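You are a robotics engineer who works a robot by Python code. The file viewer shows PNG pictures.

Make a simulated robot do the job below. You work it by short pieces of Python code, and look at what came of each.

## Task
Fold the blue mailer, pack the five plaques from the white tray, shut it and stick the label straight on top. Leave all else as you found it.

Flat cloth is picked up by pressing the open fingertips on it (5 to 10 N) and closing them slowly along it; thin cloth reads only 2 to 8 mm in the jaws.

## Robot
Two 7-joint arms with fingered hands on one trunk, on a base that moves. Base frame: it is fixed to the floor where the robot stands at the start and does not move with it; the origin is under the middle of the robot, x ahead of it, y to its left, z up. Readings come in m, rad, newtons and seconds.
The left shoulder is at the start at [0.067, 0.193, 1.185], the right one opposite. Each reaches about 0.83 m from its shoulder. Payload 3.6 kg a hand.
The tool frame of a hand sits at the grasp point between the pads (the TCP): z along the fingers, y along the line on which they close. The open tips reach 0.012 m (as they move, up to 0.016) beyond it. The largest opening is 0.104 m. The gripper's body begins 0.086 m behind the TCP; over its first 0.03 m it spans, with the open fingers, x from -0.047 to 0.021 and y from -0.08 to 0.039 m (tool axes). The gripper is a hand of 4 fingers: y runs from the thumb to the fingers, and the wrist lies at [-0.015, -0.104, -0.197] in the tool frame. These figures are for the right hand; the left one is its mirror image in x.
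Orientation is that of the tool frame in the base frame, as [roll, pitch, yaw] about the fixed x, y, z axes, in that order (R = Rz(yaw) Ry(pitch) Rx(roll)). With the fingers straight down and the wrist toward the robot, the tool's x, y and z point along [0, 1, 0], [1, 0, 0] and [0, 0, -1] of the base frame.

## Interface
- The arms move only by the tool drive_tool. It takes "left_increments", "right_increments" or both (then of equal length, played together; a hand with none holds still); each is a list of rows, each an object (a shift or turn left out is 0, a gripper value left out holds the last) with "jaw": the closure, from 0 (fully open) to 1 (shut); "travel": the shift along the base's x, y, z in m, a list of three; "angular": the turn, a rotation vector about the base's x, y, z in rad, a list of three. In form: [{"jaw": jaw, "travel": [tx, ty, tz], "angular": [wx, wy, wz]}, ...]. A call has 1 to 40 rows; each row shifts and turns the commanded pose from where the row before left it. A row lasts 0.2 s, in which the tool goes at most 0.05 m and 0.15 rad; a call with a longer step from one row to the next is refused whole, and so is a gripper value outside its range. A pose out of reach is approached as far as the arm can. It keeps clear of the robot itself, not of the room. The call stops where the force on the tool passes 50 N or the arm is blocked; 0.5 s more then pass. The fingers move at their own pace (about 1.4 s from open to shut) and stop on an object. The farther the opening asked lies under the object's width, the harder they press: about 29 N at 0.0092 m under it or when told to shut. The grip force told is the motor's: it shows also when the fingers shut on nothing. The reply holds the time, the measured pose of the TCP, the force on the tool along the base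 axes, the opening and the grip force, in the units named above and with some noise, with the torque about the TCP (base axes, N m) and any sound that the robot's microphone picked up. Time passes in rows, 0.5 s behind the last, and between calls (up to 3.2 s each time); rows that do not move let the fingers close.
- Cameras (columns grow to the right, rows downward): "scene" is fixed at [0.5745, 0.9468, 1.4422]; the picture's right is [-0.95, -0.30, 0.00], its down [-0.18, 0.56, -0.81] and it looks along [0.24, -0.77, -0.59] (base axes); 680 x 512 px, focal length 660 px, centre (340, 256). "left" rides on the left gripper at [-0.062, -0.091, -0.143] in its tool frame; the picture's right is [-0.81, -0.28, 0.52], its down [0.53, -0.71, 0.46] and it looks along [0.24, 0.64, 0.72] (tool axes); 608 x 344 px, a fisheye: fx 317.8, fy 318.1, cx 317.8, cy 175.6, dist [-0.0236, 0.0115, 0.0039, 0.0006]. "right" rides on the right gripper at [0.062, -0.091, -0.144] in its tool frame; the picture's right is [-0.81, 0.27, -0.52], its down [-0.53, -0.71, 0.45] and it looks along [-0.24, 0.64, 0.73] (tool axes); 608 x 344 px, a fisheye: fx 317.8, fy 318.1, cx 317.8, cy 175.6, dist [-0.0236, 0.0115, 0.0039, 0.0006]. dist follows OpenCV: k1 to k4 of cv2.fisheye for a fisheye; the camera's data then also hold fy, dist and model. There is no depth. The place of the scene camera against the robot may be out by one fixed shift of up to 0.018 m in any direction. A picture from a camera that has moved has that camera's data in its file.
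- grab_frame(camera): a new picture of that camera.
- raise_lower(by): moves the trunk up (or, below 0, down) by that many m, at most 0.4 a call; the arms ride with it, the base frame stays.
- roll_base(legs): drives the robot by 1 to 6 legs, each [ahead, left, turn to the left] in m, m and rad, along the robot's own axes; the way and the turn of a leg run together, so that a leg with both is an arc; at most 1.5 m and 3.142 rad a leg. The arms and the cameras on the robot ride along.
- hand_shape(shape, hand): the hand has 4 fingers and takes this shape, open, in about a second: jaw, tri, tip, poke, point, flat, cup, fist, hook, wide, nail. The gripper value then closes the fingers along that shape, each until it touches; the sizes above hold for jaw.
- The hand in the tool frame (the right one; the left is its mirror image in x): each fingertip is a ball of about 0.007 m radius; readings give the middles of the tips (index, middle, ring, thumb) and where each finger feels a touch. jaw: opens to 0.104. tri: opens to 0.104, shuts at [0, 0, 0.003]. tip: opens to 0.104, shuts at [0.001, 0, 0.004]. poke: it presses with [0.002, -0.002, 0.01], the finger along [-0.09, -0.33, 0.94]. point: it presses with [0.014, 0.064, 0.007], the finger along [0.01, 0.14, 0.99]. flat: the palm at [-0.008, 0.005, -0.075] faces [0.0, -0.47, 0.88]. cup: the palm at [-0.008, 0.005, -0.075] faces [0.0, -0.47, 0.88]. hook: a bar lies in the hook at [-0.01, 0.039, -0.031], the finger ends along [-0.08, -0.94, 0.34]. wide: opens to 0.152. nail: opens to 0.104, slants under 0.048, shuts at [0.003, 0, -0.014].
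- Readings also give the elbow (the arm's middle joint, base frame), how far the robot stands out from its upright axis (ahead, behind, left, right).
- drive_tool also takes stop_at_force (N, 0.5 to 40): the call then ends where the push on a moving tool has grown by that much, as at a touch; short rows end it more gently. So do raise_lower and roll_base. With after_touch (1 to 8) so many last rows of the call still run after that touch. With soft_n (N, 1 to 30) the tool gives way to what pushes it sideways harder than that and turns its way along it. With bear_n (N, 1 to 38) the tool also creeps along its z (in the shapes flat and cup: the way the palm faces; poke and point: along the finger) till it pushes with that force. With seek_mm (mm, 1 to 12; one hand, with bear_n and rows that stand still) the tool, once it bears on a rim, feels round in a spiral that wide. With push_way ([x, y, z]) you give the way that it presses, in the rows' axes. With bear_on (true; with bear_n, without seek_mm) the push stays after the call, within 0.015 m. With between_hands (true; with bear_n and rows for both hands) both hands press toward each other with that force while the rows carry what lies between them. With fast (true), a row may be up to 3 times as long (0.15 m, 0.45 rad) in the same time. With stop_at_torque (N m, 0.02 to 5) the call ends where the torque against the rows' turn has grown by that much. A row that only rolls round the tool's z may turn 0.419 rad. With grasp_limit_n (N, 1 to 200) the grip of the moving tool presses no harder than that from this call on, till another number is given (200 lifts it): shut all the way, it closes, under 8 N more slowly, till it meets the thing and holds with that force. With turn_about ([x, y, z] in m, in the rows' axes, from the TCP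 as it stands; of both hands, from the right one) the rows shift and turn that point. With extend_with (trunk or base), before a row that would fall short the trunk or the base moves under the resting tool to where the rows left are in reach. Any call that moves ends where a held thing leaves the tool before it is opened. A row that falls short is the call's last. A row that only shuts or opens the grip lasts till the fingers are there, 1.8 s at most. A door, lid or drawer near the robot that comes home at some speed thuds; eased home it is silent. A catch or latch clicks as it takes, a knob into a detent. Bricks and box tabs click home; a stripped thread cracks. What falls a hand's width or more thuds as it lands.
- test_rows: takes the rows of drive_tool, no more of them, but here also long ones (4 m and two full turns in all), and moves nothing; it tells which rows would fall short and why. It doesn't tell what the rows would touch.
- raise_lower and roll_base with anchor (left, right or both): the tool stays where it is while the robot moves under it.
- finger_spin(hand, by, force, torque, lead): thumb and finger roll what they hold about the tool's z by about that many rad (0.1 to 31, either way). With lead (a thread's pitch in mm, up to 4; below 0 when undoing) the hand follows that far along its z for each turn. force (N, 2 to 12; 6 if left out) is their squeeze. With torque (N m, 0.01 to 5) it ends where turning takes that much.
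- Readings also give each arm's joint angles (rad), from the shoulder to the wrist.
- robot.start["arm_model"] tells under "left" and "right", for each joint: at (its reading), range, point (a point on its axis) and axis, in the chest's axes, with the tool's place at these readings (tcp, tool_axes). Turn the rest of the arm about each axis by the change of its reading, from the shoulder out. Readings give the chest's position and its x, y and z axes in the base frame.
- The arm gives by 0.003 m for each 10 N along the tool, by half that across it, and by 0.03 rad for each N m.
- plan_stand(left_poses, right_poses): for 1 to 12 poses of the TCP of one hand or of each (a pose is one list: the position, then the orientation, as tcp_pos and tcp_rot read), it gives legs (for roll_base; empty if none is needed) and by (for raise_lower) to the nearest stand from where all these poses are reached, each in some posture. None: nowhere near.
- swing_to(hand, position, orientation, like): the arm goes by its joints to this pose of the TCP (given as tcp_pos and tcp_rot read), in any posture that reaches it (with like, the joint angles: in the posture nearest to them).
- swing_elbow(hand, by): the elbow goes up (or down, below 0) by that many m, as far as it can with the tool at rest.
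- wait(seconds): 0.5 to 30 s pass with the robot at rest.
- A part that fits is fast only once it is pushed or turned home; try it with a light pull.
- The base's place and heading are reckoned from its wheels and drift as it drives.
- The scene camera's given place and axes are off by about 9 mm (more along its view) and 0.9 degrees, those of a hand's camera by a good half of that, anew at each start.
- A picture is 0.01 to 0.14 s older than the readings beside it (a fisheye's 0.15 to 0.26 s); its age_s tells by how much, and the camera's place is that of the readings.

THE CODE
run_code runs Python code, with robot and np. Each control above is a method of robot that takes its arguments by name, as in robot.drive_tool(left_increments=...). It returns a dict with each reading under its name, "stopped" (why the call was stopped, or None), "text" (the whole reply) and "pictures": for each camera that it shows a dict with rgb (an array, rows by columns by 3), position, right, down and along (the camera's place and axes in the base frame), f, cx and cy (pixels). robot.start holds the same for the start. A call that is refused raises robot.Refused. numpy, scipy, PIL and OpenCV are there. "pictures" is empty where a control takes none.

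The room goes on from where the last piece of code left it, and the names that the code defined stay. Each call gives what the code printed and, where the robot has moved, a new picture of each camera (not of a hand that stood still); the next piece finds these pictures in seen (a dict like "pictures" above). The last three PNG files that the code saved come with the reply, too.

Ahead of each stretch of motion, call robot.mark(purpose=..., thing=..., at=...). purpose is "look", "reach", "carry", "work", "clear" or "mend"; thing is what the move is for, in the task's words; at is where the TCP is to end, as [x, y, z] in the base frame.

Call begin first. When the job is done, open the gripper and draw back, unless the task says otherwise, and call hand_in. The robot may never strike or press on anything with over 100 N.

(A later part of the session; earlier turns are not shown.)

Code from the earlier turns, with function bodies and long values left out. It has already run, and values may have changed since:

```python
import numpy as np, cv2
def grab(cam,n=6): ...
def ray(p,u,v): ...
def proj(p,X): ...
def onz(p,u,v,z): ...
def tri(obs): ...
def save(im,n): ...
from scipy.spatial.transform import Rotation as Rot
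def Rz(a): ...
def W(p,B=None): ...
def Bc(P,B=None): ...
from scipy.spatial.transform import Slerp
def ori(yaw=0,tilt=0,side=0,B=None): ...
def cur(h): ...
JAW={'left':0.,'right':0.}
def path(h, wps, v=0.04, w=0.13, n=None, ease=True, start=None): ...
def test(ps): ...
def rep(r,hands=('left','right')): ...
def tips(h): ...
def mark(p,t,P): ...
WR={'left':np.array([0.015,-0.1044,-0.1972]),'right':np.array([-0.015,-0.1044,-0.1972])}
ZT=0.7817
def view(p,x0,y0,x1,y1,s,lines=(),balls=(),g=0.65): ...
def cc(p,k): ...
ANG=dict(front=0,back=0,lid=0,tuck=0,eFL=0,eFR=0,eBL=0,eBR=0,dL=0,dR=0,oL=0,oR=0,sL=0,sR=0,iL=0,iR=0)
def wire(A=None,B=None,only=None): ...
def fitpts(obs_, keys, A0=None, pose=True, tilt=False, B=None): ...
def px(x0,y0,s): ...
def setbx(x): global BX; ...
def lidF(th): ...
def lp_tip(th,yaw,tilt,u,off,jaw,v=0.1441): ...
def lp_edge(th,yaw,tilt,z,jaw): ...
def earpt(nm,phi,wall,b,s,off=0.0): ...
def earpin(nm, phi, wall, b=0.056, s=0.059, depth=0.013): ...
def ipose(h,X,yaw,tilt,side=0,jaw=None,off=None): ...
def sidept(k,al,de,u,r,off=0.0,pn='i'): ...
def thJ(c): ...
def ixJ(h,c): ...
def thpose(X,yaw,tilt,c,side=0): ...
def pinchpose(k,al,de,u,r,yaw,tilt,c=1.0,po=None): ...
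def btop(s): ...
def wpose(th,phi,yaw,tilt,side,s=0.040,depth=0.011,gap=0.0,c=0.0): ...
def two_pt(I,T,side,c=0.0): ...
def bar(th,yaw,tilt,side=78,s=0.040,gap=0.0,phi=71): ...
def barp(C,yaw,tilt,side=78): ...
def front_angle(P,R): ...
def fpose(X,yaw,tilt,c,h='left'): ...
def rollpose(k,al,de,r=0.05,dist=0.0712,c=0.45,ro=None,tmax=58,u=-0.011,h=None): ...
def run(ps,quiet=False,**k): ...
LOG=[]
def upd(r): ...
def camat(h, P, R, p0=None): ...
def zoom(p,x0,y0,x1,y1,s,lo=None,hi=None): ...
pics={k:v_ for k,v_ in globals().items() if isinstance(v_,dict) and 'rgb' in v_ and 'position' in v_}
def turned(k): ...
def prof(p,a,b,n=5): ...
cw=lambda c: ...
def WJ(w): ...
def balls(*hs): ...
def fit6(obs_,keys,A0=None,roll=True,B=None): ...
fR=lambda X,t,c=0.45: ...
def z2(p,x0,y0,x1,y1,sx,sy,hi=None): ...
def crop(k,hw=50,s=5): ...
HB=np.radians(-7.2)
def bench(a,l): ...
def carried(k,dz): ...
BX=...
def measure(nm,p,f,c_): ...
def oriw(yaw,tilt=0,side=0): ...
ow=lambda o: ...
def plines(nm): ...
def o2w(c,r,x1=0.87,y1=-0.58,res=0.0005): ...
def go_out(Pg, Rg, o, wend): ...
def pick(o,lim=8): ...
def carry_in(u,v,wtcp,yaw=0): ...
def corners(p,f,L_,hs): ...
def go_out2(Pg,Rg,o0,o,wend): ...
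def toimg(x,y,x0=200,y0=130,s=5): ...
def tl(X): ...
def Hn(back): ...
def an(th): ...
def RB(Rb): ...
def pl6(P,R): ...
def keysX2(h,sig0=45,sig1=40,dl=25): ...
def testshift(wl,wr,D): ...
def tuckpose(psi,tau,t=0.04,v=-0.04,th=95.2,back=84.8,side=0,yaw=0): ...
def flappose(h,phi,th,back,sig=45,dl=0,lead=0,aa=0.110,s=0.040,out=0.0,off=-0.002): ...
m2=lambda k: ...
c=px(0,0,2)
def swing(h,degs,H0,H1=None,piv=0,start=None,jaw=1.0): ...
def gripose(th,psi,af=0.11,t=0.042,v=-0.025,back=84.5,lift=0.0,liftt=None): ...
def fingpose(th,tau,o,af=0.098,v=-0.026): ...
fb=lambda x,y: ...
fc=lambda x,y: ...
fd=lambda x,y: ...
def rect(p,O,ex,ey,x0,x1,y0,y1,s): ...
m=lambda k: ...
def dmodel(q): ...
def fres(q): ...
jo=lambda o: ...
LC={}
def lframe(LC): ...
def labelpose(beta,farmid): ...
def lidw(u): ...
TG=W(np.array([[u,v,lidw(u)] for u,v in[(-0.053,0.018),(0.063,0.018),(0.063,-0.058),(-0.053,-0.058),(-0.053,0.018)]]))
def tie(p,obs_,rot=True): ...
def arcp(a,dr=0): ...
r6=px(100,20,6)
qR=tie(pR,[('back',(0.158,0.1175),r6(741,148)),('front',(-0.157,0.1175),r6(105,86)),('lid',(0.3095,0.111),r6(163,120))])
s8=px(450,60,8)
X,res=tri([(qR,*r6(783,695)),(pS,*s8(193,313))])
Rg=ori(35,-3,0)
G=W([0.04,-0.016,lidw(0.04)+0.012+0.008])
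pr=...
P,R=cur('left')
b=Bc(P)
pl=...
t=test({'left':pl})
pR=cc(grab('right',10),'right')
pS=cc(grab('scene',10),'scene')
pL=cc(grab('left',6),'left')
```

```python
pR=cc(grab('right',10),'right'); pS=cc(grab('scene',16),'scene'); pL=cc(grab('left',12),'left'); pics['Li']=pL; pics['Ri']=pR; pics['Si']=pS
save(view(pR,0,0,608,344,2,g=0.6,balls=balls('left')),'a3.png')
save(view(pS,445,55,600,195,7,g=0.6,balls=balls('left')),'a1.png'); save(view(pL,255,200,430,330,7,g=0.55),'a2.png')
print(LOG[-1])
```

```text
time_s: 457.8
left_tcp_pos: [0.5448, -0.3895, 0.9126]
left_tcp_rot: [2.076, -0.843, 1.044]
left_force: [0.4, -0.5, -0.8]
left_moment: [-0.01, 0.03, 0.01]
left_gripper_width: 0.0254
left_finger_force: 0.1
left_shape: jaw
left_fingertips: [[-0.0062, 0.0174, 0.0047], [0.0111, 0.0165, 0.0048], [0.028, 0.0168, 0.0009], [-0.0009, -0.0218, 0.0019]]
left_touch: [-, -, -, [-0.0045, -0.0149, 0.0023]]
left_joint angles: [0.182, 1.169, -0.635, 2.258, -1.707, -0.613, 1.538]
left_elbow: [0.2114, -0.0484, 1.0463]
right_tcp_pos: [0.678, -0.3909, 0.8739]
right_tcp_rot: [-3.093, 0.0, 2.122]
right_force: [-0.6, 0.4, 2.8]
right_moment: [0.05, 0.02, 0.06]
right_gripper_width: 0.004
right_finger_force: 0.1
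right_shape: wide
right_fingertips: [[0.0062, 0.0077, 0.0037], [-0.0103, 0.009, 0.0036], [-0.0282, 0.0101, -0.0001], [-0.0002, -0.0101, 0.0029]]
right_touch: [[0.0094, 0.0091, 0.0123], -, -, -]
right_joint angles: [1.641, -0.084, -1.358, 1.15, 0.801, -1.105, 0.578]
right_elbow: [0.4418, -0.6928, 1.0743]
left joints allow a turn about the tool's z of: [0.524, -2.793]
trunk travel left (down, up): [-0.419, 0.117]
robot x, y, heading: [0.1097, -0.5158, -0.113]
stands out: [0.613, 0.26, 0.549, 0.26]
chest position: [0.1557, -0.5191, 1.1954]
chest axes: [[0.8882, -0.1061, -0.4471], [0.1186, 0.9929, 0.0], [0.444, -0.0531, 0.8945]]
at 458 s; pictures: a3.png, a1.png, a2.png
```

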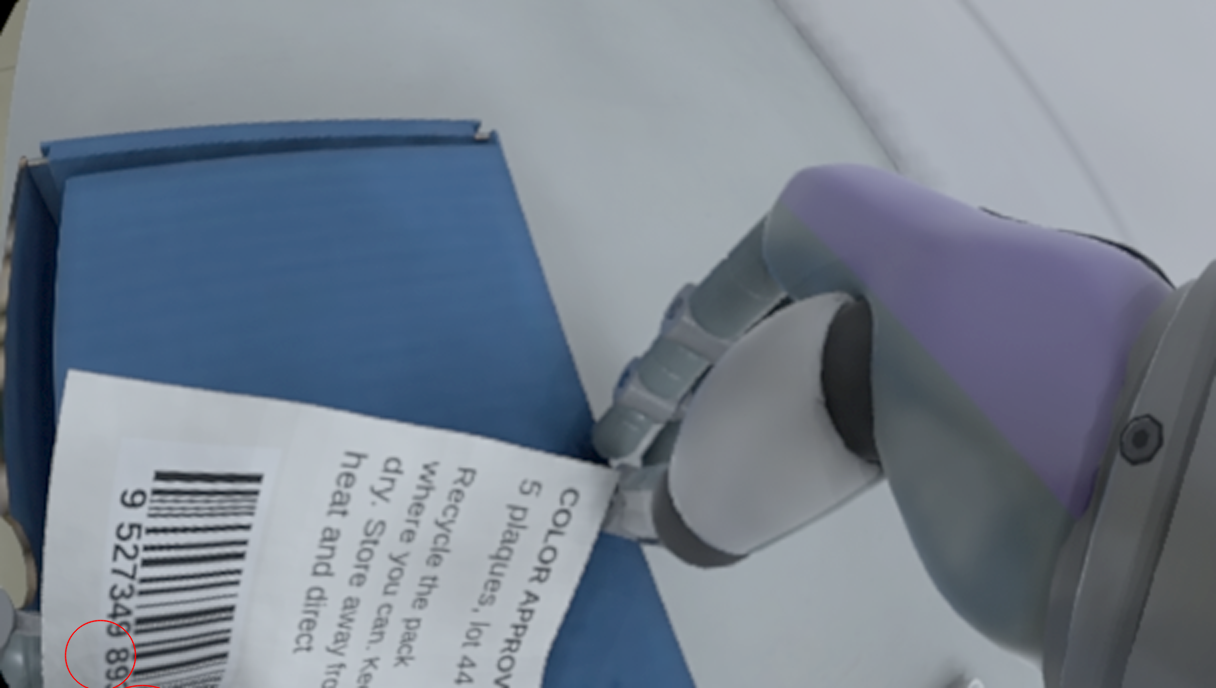

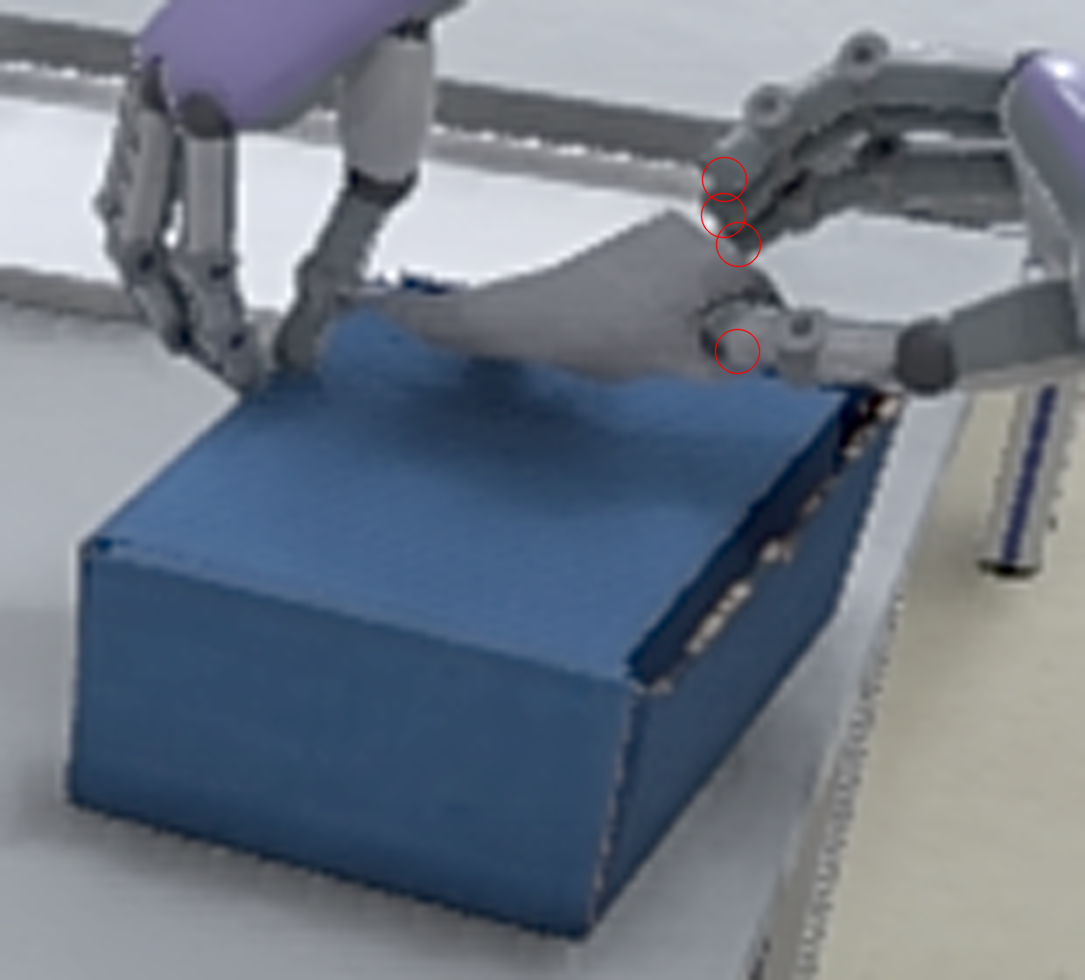

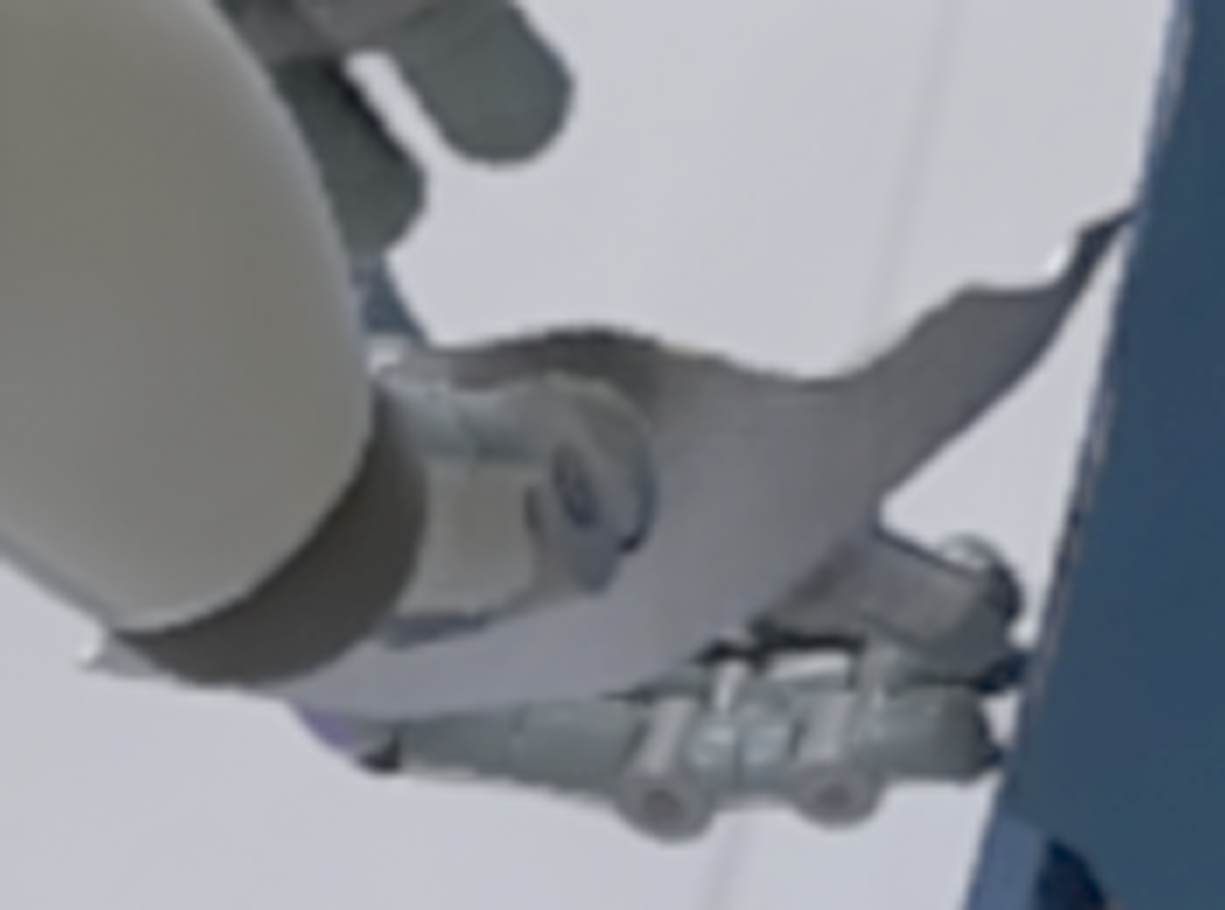

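```python
s7=px(445,55,7); l7=px(255,200,7); l4=px(250,100,4)
obs=[(pR,'lid',(0.3095,0.111),c(66,180)),(pR,'front',(-0.157,0.1175),c(23,160)),(pR,'back',(0.158,0.1175),c(496,131)),(pR,'oL',(0.0785,0.2005),c(479,120)),(pR,'oL',(-0.0785,0.2005),c(42,143)),
     (pS,'oL',(-0.0785,0.12),s7(585,938)),(pS,'oL',(0.0785,0.12),s7(68,800)),(pS,'front',(-0.157,-0.1175),s7(903,400)),(pS,'lid',(0.3095,-0.111),s7(850,392)),(pS,'back',(0.158,0.1175),s7(80,543)),(pL,'front',(-0.157,-0.1175),l4(748,33))]
x=fit6(obs,['front','back','lid'],roll=False); B_before=dict(BX); setbx(x[:3]); ANG.update(front=x[4],back=x[5],lid=x[6])
print('corner margins to the bench edge',[round(float((W([-0.078,v,0])[:2]-bench(0.359,0))@[np.cos(HB),np.sin(HB)]),3) for v in(0.12,-0.12)])
for k,o in {'near left':[(pR,*c(69,369)),(pS,*s7(672,211)),(pL,*l7(80,660))],'far left':[(pR,*c(620,468)),(pS,*s7(345,297))]}.items():
    X,res=tri(o); LC[k]=X; print(k,Bc(X).round(4),res)
print(np.linalg.norm(LC['near left']-LC['far left'])); print(tips('left').round(4),tips('right').round(4))
for z in(0.08,0.09): print('far right if at',z,Bc(onz(pS,*s7(400,280),ZT+z)).round(3))
o_,d_=ray(pL,*l7(1135,210)); print([Bc(o_+d_*t_).round(3).tolist() for t_ in(0.22,0.25,0.28)])
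save(view(pS,480,75,570,125,14,g=0.6,lines=wire(only=['lid','oR'])),'a1.png')
```

```text
du dv [-0.0372  0.0113] yaw -10.48 roll -0.00 {'front': 84.2, 'back': 86.7, 'lid': 95.9} res [0.2, -0.6, -1.8, -1.5, -0.0, -0.6, 3.2, 2.1, -1.2, 1.1, 1.3, 0.9, 0.4, 0.9, 0.2, -2.1, -1.3, 1.0, 1.6, 0.8, -4.3, 0.7]
{'C': array([ 0.6029, -0.3608]), 'th': np.float64(-0.2450454174387326)} -14.040068208260841
corner margins to the bench edge [0.048, 0.02]
near left [-0.0366  0.005   0.1649] [0.0017, 0.0014, 0.0012]
far left [ 0.0607 -0.0144  0.1144] [0.0015, 0.0015]
0.1113775198660661
[[-0.0412 -0.0587  0.1349]
 [-0.0382 -0.0469  0.1472]
 [-0.0386 -0.0368  0.1613]
 [-0.0539 -0.0257  0.1169]] [[ 0.081  -0.0013  0.0881]
 [ 0.0937 -0.0119  0.0882]
 [ 0.1074 -0.0235  0.0918]
 [ 0.0732 -0.0184  0.0898]]
far right if at 0.08 [ 0.074 -0.117  0.08 ]
far right if at 0.09 [ 0.067 -0.092  0.09 ]
[[-0.019, -0.062, 0.078], [0.011, -0.067, 0.077], [0.04, -0.072, 0.077]]
at 458 s; pictures: a1.png
```

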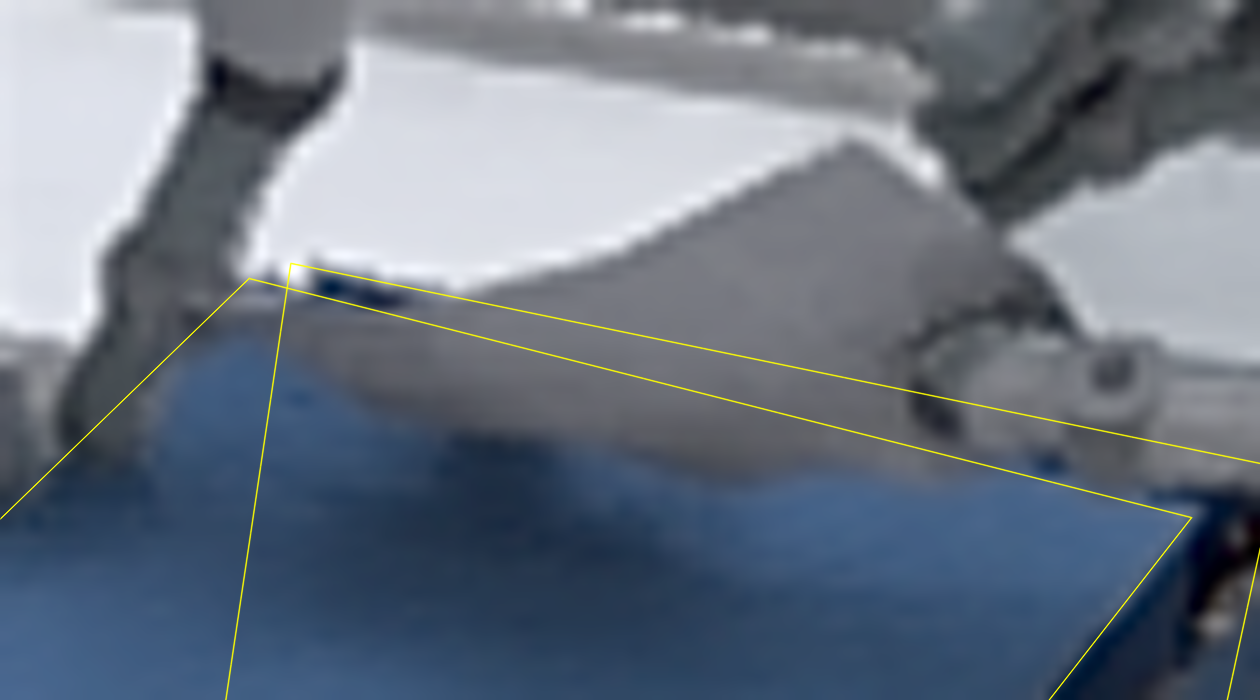

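```python
FRn=onz(pS,*px(480,75,14)(480,445),ZT+0.080); print('far right',Bc(FRn).round(4),np.linalg.norm(FRn-LC['far left']))
LC['far right']=FRn; P,R=cur('left'); FL=lframe(LC); print((Rz(BX['th']).T@FL).round(2)); th_=W(tips('left')[3]); print('thumb in label coords from far left',(FL.T@(th_-LC['far left'])).round(4))
LT={k:R.T@(LC[k]-P) for k in('near left','far left','far right')}; Ft=R.T@FL
Q,S=labelpose(33,[0.055,-0.02,0.115]); print('TCP',Bc(Q).round(3),'z',(Rz(BX['th']).T@S[:,2]).round(2),'y',(Rz(BX['th']).T@S[:,1]).round(2),'wrist',Bc(Q+S@WR['left']).round(3),'turn',np.degrees(Rot.from_matrix(S@R.T).magnitude()).round(0))
def campose(h,P_,R_,p):
    P0,R0=cur(h); S_=R_@R0.T; q_=dict(p); q_['position']=P_+S_@(p['position']-P0)
    for a in('right','down','along'): q_[a]=S_@p[a]
    return q_
TG=W(np.array([[u,v,lidw(u)] for u,v in[(-0.053,0.018),(0.063,0.018),(0.063,-0.058),(-0.053,-0.058),(-0.053,0.018)]]))
for cand in([0.07,-0.15,0.19,55],[0.07,-0.17,0.2,60]):
    q_=campose('right',W(cand[:3]),ori(cand[3],0),pR); print(cand,Bc(q_['position']).round(2),proj(q_,TG[:4]).round(0).tolist(),proj(q_,W(np.array([[-0.03,0.02,0.17],[-0.03,-0.03,0.16],[0.08,0.118,0.08],[0.08,-0.118,0.08]]))).round(0).tolist())
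```

```text
far right [ 0.0294 -0.0676  0.08  ] 0.07067907113833857
sides 0.1114 0.0707
angle 88.0
[[ 0.87  0.43  0.26]
 [-0.19  0.76 -0.63]
 [-0.46  0.49  0.74]]
thumb in label coords from far left [-0.0984 -0.0564 -0.0206]
TCP [-0.026 -0.044  0.169] z [ 0.76  0.32 -0.56] y [ 0.63 -0.17  0.76] wrist [-0.244 -0.076  0.206] turn 42.0
[0.07, -0.15, 0.19, 55] [-0.03 -0.19  0.33] [[108.0, 100.0], [218.0, 107.0], [224.0, 172.0], [99.0, 170.0]] [[142.0, 24.0], [132.0, 79.0], [227.0, 47.0], [251.0, 234.0]]
[0.07, -0.17, 0.2, 60] [-0.02 -0.22  0.34] [[126.0, 85.0], [228.0, 100.0], [229.0, 159.0], [113.0, 146.0]] [[163.0, 16.0], [150.0, 63.0], [241.0, 47.0], [248.0, 217.0]]
at 458 s; pictures: none, as the robot has not moved
```

```python
Pr,Rr=cur('right'); b=Bc(Pr); Rv=ori(55,0)
pr=path('right',[(W(b+[0.008,0,0.008]),Rr,JAW['right']),(W(b+[0.022,-0.01,0.04]),Rr,JAW['right']),(W([0.09,-0.08,0.175]),ori(51,-1),JAW['right']),(W([0.07,-0.15,0.195]),Rv,JAW['right'])],v=0.03)
sl=Slerp([0,1],Rot.from_matrix([R,S])); pl=[]
for k in np.cumsum([0.5]+[1]*6+[0.5])/7:
    Pk=P+k*(Q-P); Pk[2]=P[2]+min(1,1.5*k)*(Q[2]-P[2]); pl.append((Pk,sl(k).as_matrix(),JAW['left']))
t=test({'right':pr})+test({'left':pl})
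if t.count('every row')==2:
    mark('mend','label',pr[-1][0]); r=run({'right':pr})
    pRa=cc(grab('right',8),'right')
    mark('mend','label',Q); r=run({'left':pl},stop_at_force=5)
pR=cc(grab('right',10),'right'); pS=cc(grab('scene',10),'scene'); pL=cc(grab('left',8),'left')
save(np.concatenate([view(pRa,60,0,290,250,3,g=0.6,lines=[(TG,(0,255,0))]),view(pR,60,0,290,250,3,g=0.6,lines=[(TG,(0,255,0))])],1),'a3.png')
save(view(pS,445,35,600,195,6,g=0.6,lines=[(TG,(0,255,0))]),'a1.png'); save(view(pL,230,140,540,344,4,g=0.55),'a2.png')
```

```text
{'right': 8} every row is in reach
right fingertips at the last pose, as now bent (base frame): [[0.637, -0.514, 0.972], [0.649, -0.527, 0.972], [0.661, -0.539, 0.976], [0.628, -0.531, 0.973]]
{'left': 8} every row is in reach
left fingertips at the last pose, as now bent (base frame): [[0.581, -0.408, 0.962], [0.582, -0.392, 0.967], [0.58, -0.377, 0.975], [0.56, -0.391, 0.937]]
t 460.4 stopped: None
  right box [ 0.0703 -0.152   0.1929] F [0.4 0.5 0.3] M [0.   0.   0.01] w 0.0043 gf 0.0
    tips [[0.071, -0.1396, 0.1892], [0.0839, -0.1506, 0.1893], [0.0992, -0.16, 0.193], [0.0646, -0.1604, 0.1901]]
  * left_touch [None, None, None, [-0.0039, -0.0121, 0.0032]]
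  * right joints allow a turn about the tool's z of [2.618, -1.92]
t 463.4 stopped: None
  left box [-0.0258 -0.0423  0.1709] F [ 0.  -0.1 -0.5] M [ 0.   -0.01  0.05] w 0.0203 gf 0.0
    tips [[-0.0103, -0.0495, 0.1793], [-0.0134, -0.0332, 0.1843], [-0.0187, -0.0188, 0.1924], [-0.0359, -0.0371, 0.1537]]
  * left_touch [None, None, None, [-0.0036, -0.0143, 0.0044]]
  * left joints allow a turn about the tool's z of [0.175, -1.396]
at 463 s; pictures: scene, right, left, a3.png, a1.png, a2.png
```

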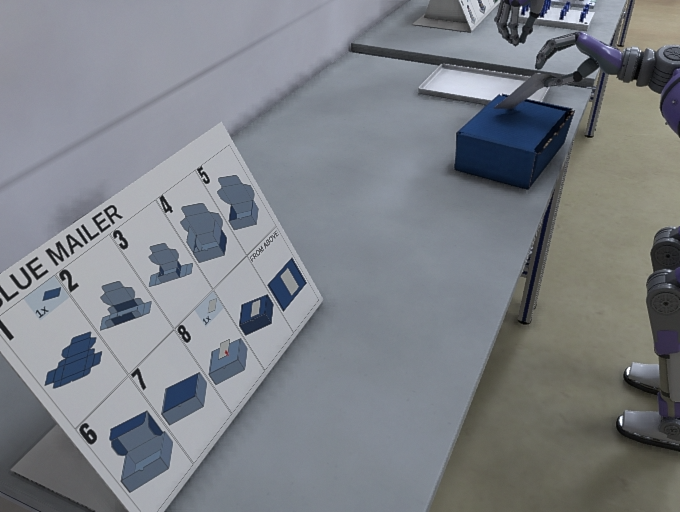

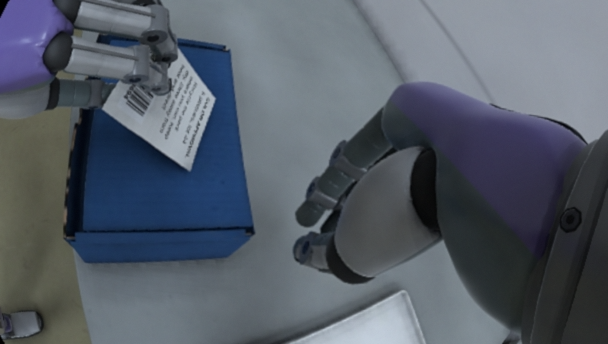

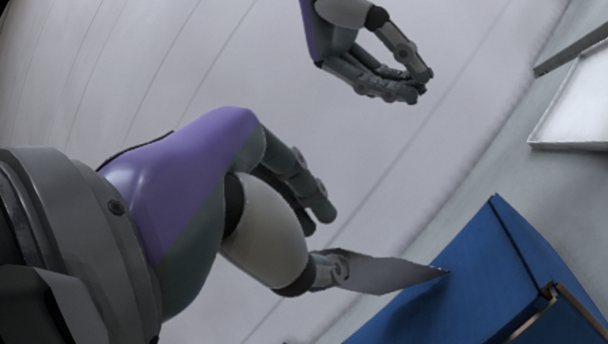

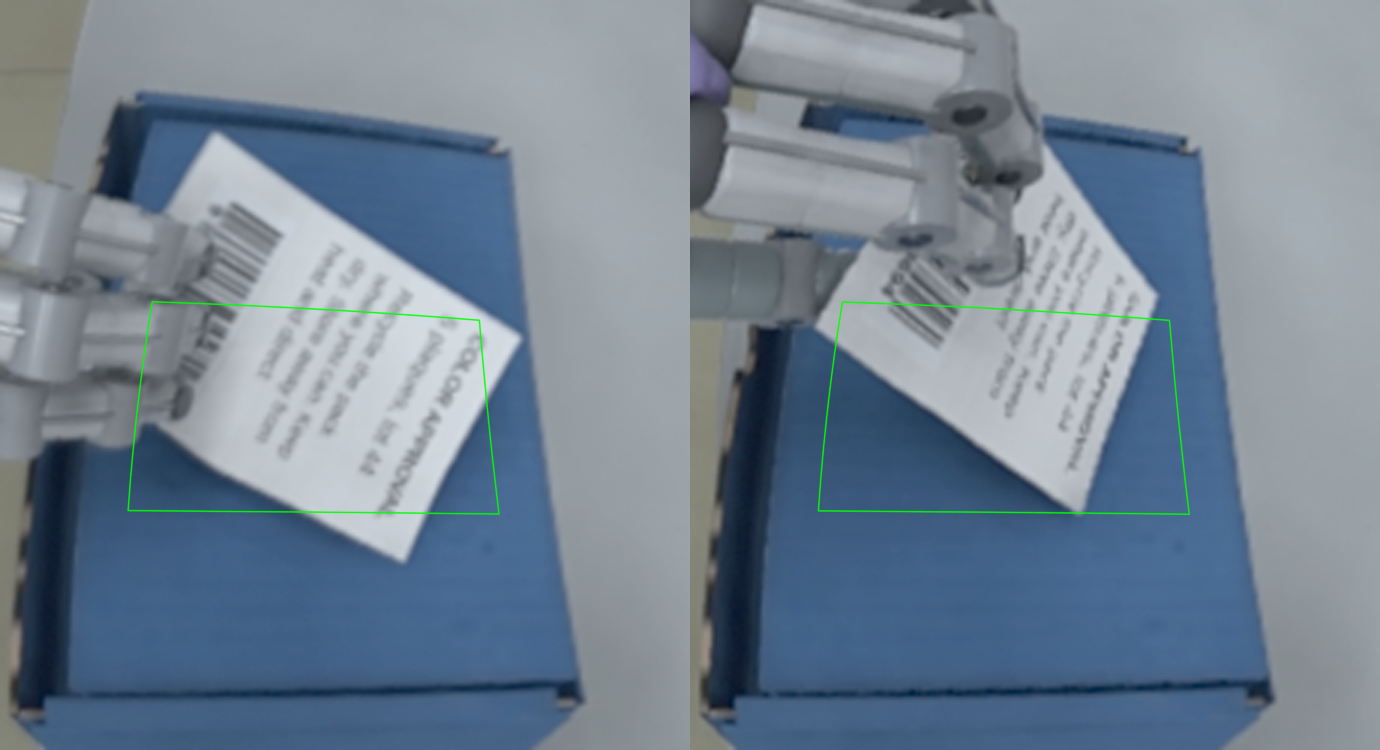

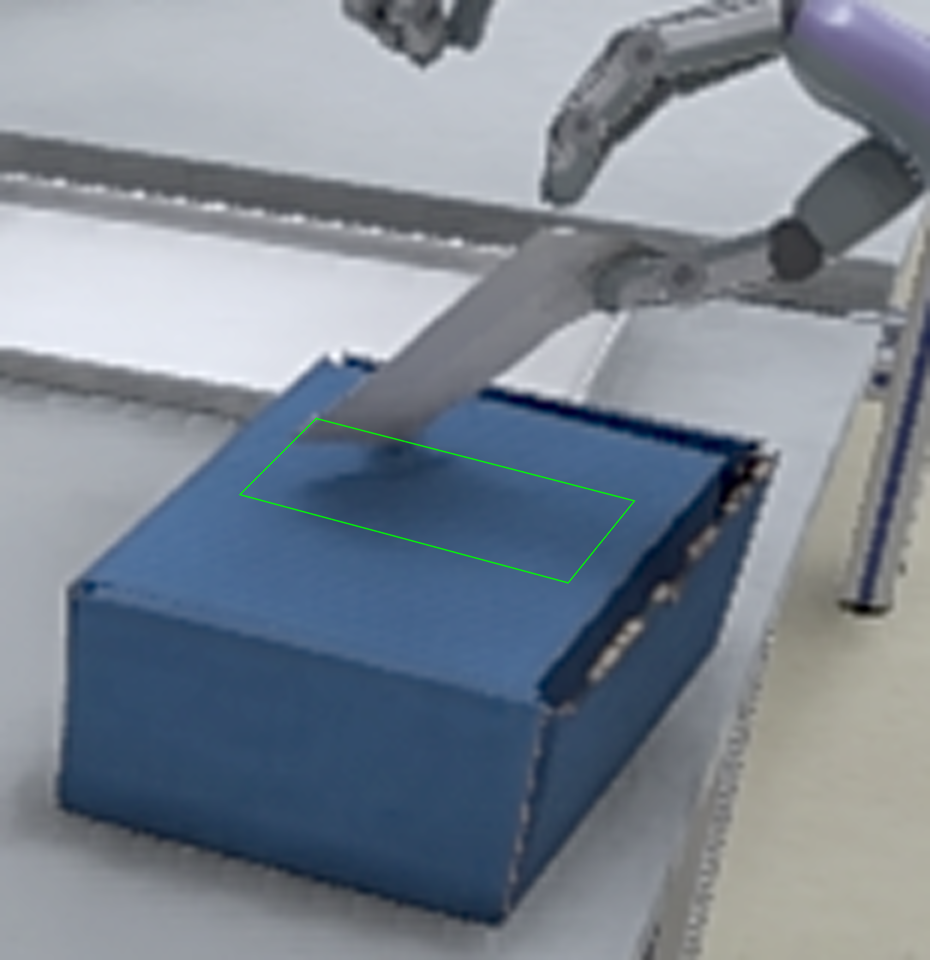

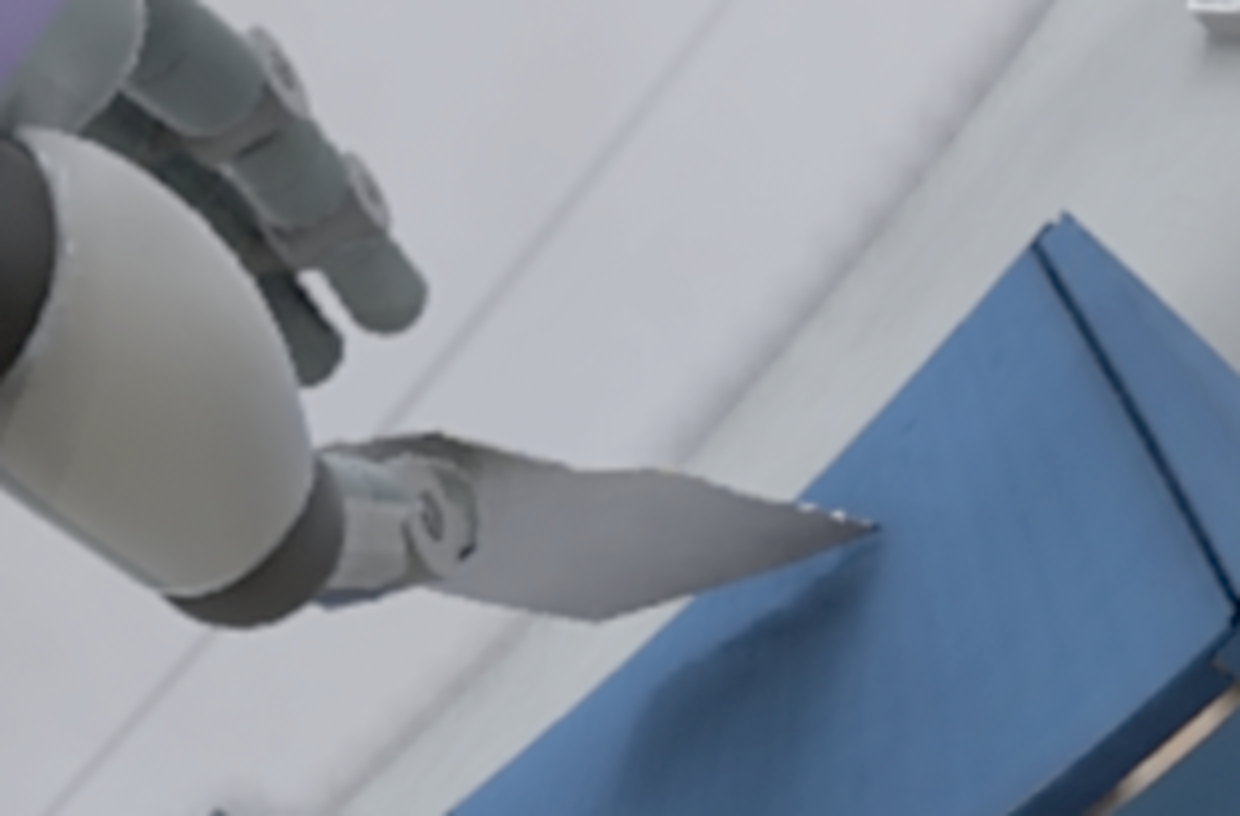

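```python
pR=cc(grab('right'),'right') if False else None
import dis
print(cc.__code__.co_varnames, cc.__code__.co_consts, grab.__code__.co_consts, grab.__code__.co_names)
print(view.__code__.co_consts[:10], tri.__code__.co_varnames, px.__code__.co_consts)
print(type(pics), list(pics.keys())[-10:])
```

```text
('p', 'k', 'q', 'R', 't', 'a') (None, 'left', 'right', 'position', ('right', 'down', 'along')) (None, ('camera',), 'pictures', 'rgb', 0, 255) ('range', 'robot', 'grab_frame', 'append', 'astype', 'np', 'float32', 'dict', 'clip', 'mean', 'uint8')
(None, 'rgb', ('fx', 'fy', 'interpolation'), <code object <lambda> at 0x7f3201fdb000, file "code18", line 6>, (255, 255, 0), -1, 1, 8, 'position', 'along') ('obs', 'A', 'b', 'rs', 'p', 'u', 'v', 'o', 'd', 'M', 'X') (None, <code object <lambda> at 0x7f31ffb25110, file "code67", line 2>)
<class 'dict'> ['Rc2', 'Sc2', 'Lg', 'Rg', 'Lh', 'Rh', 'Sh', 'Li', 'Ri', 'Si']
at 463 s; pictures: none, as the robot has not moved
```

```python
rawR=grab('right'); rawS=grab('scene'); rawL=grab('left')
print(rawL['position'], pL['position'], rawS['position'], pS['position'])
pR=cc(rawR,'right'); qL=cc(rawL,'left'); qS=cc(rawS,'scene')
print(qL['position'], qS['position'])
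lid=np.array([W([u,v,lidw(u)]) for u,v in [(-0.070,0.1),(0.081,0.1),(0.081,-0.1),(-0.070,-0.1),(-0.070,0.1)]])
save(view(pR,0,0,608,344,2,lines=[TG],balls=balls('left')),'a.png')
save(view(qL,0,0,608,344,2,lines=[TG],balls=balls('left')),'b.png')
print(proj(qS,TG))
```

```text
[ 0.3921 -0.444   0.9443] [ 0.3794 -0.4453  0.9477] [0.5745 0.9469 1.4422] [0.5869 0.9469 1.4321]
[ 0.3794 -0.4453  0.9477] [0.5869 0.9469 1.4321]
[[539.2119 131.6375]
 [484.4822 116.9315]
 [497.2061 104.2519]
 [550.2492 117.9752]
 [539.2119 131.6375]]
at 463 s; pictures: a.png, b.png
```

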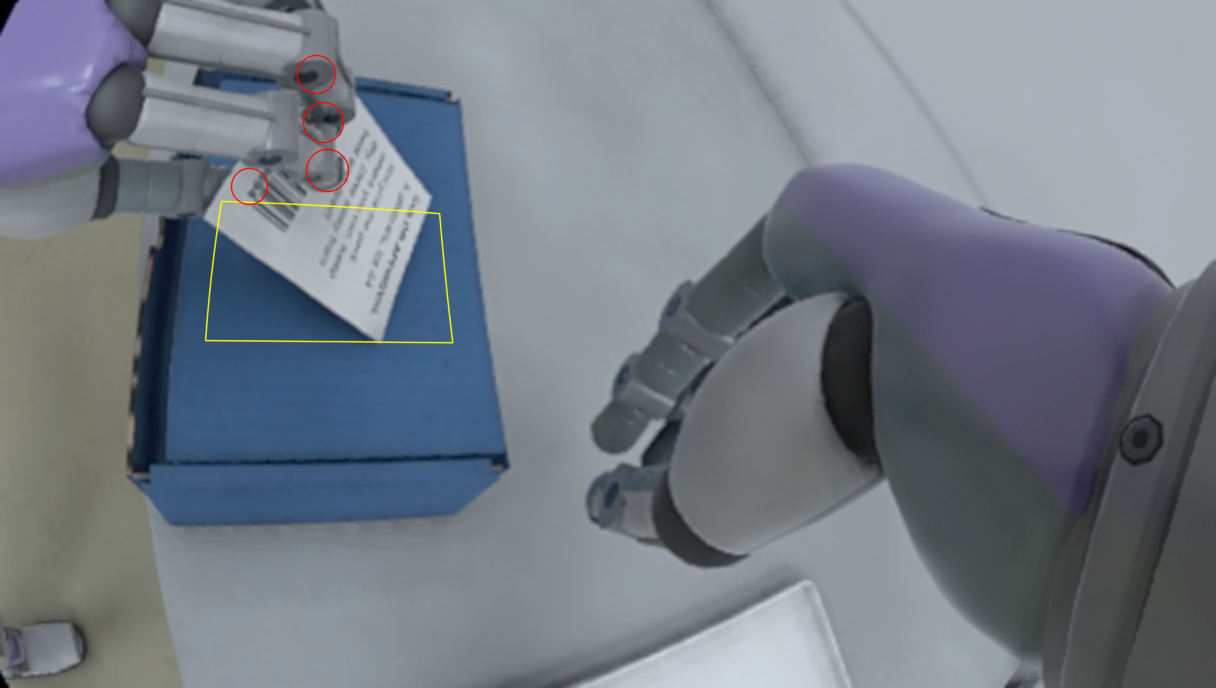

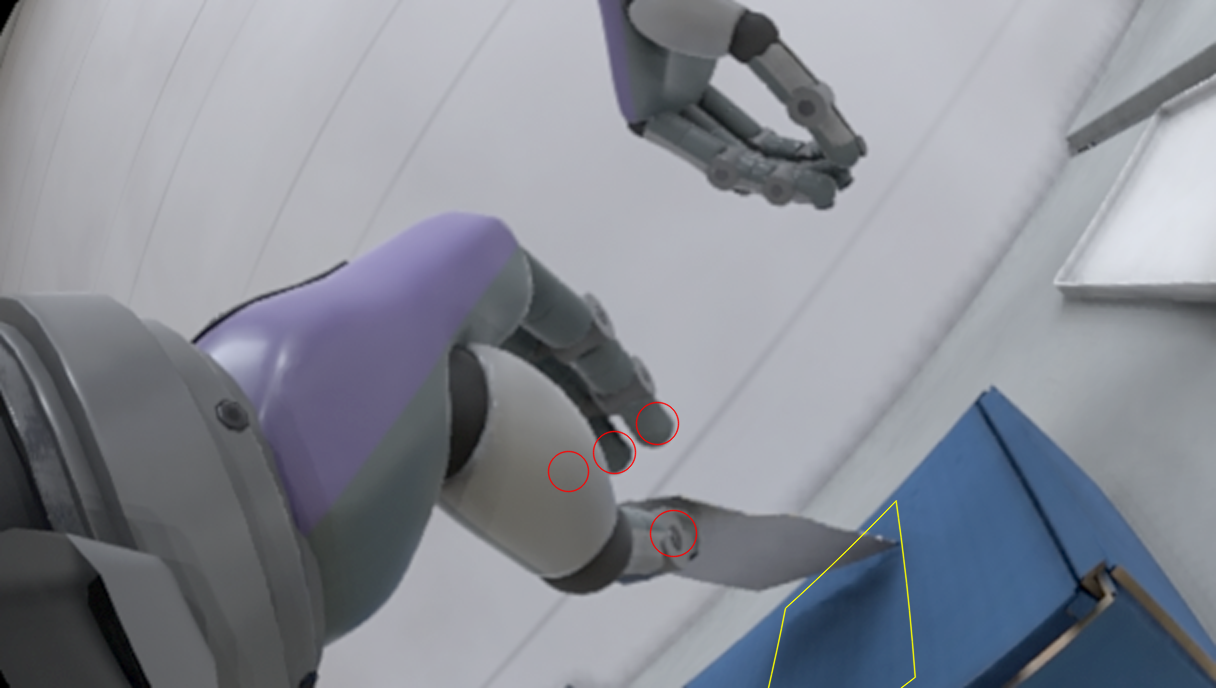

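```python
pL=qL; pS=qS
save(view(pS,440,40,620,180,6,lines=[TG],balls=balls('left')),'a.png')
save(view(pL,290,220,470,330,6,balls=balls('left')),'b.png')
save(view(pR,80,30,260,190,6,balls=balls('left')),'c.png')
```

```text
at 463 s; pictures: a.png, b.png, c.png
```

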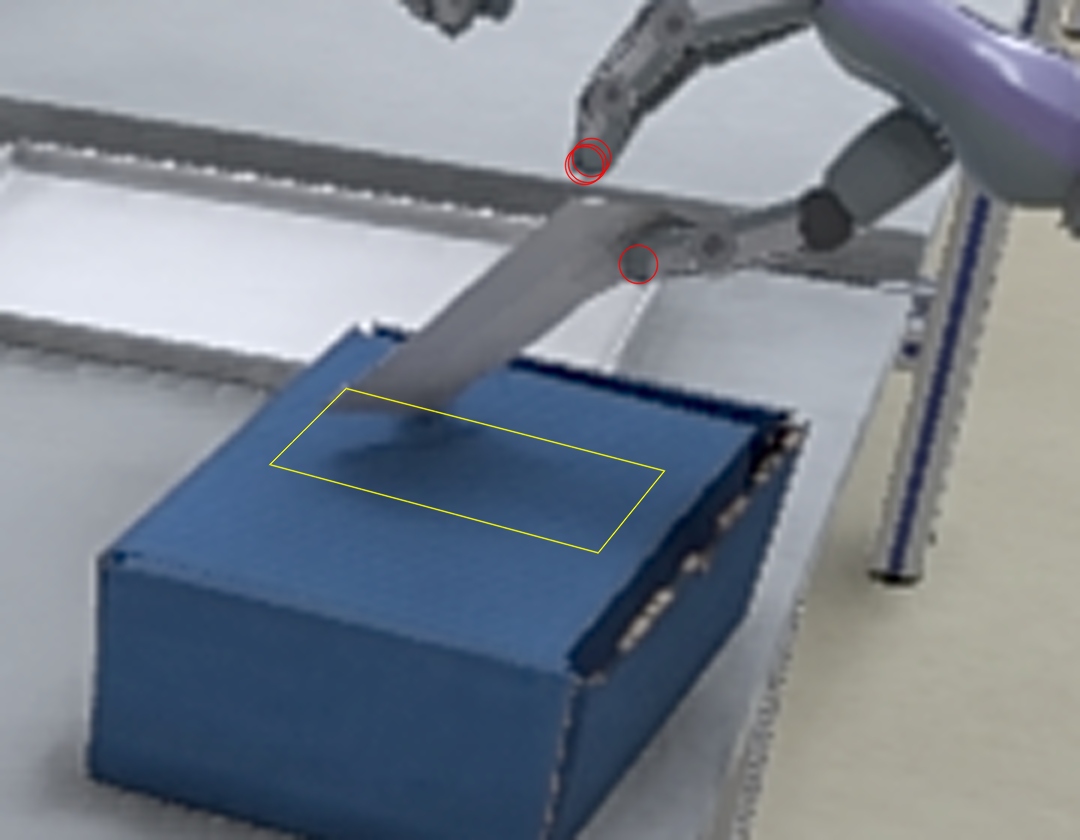

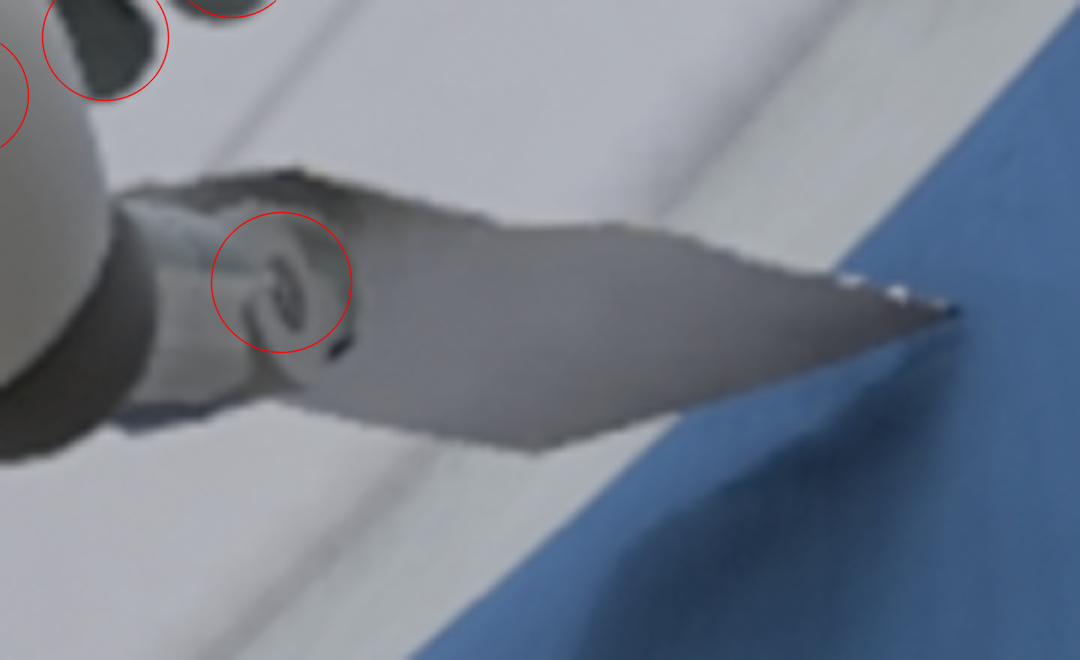

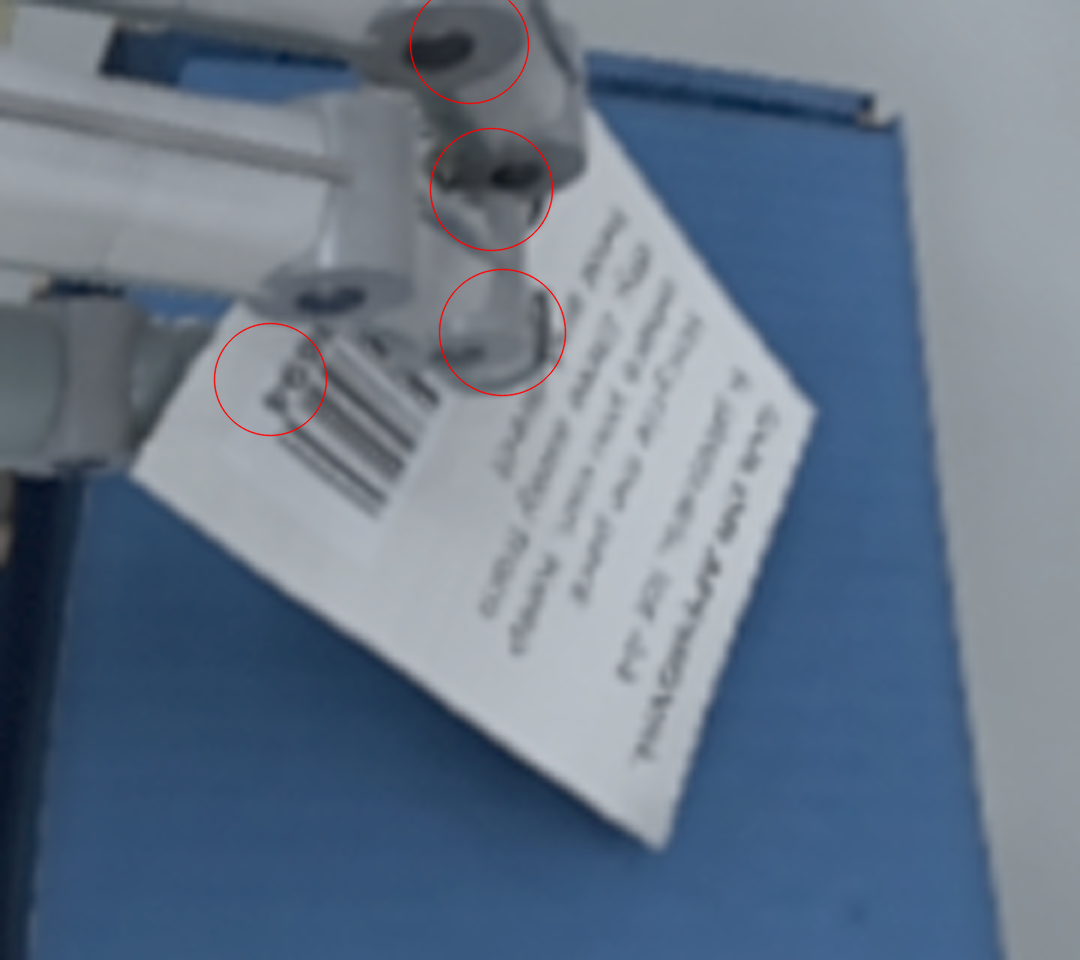

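```python
a=px(80,30,6); b=px(290,220,6); s_=px(440,40,6)
print(a(130,472))
def T(*o):
    r=tri([(p,)+tuple(q) for p,q in o]); 
    return r
for nm,o in [('far right',[(pR,a(660,850)),(pL,b(962,312))]),('far left',[(pR,a(818,408)),(pL,b(537,452))]),('far left s',[(pR,a(818,408)),(pS,s_(330,408))]),('near right',[(pR,a(130,472)),(pL,b(298,170))]),('near right s',[(pR,a(130,472)),(pS,s_(690,225))]),('near left',[(pL,b(130,435)),(pS,s_(585,200))])]:
    r=T(*o); print(nm,Bc(r[0]).round(4),r[1])
print(tips('left'))
```

```text
[101.1667 108.1667]
far right [ 0.0283 -0.057   0.0778] [0.0007, 0.0007]
far left [0.0533 0.0135 0.0994] [0.0001, 0.0001]
far left s [0.0497 0.0095 0.1027] [0.0023, 0.0023]
near right [-0.0507 -0.0564  0.1602] [0.0002, 0.0002]
near right s [-0.0478 -0.058   0.1625] [0.0025, 0.0025]
near left [-0.0244 -0.0085  0.1674] [0.0146, 0.0146]
[[-0.0103 -0.0495  0.1793]
 [-0.0134 -0.0332  0.1843]
 [-0.0187 -0.0188  0.1924]
 [-0.0359 -0.0371  0.1537]]
at 463 s; pictures: none, as the robot has not moved
```

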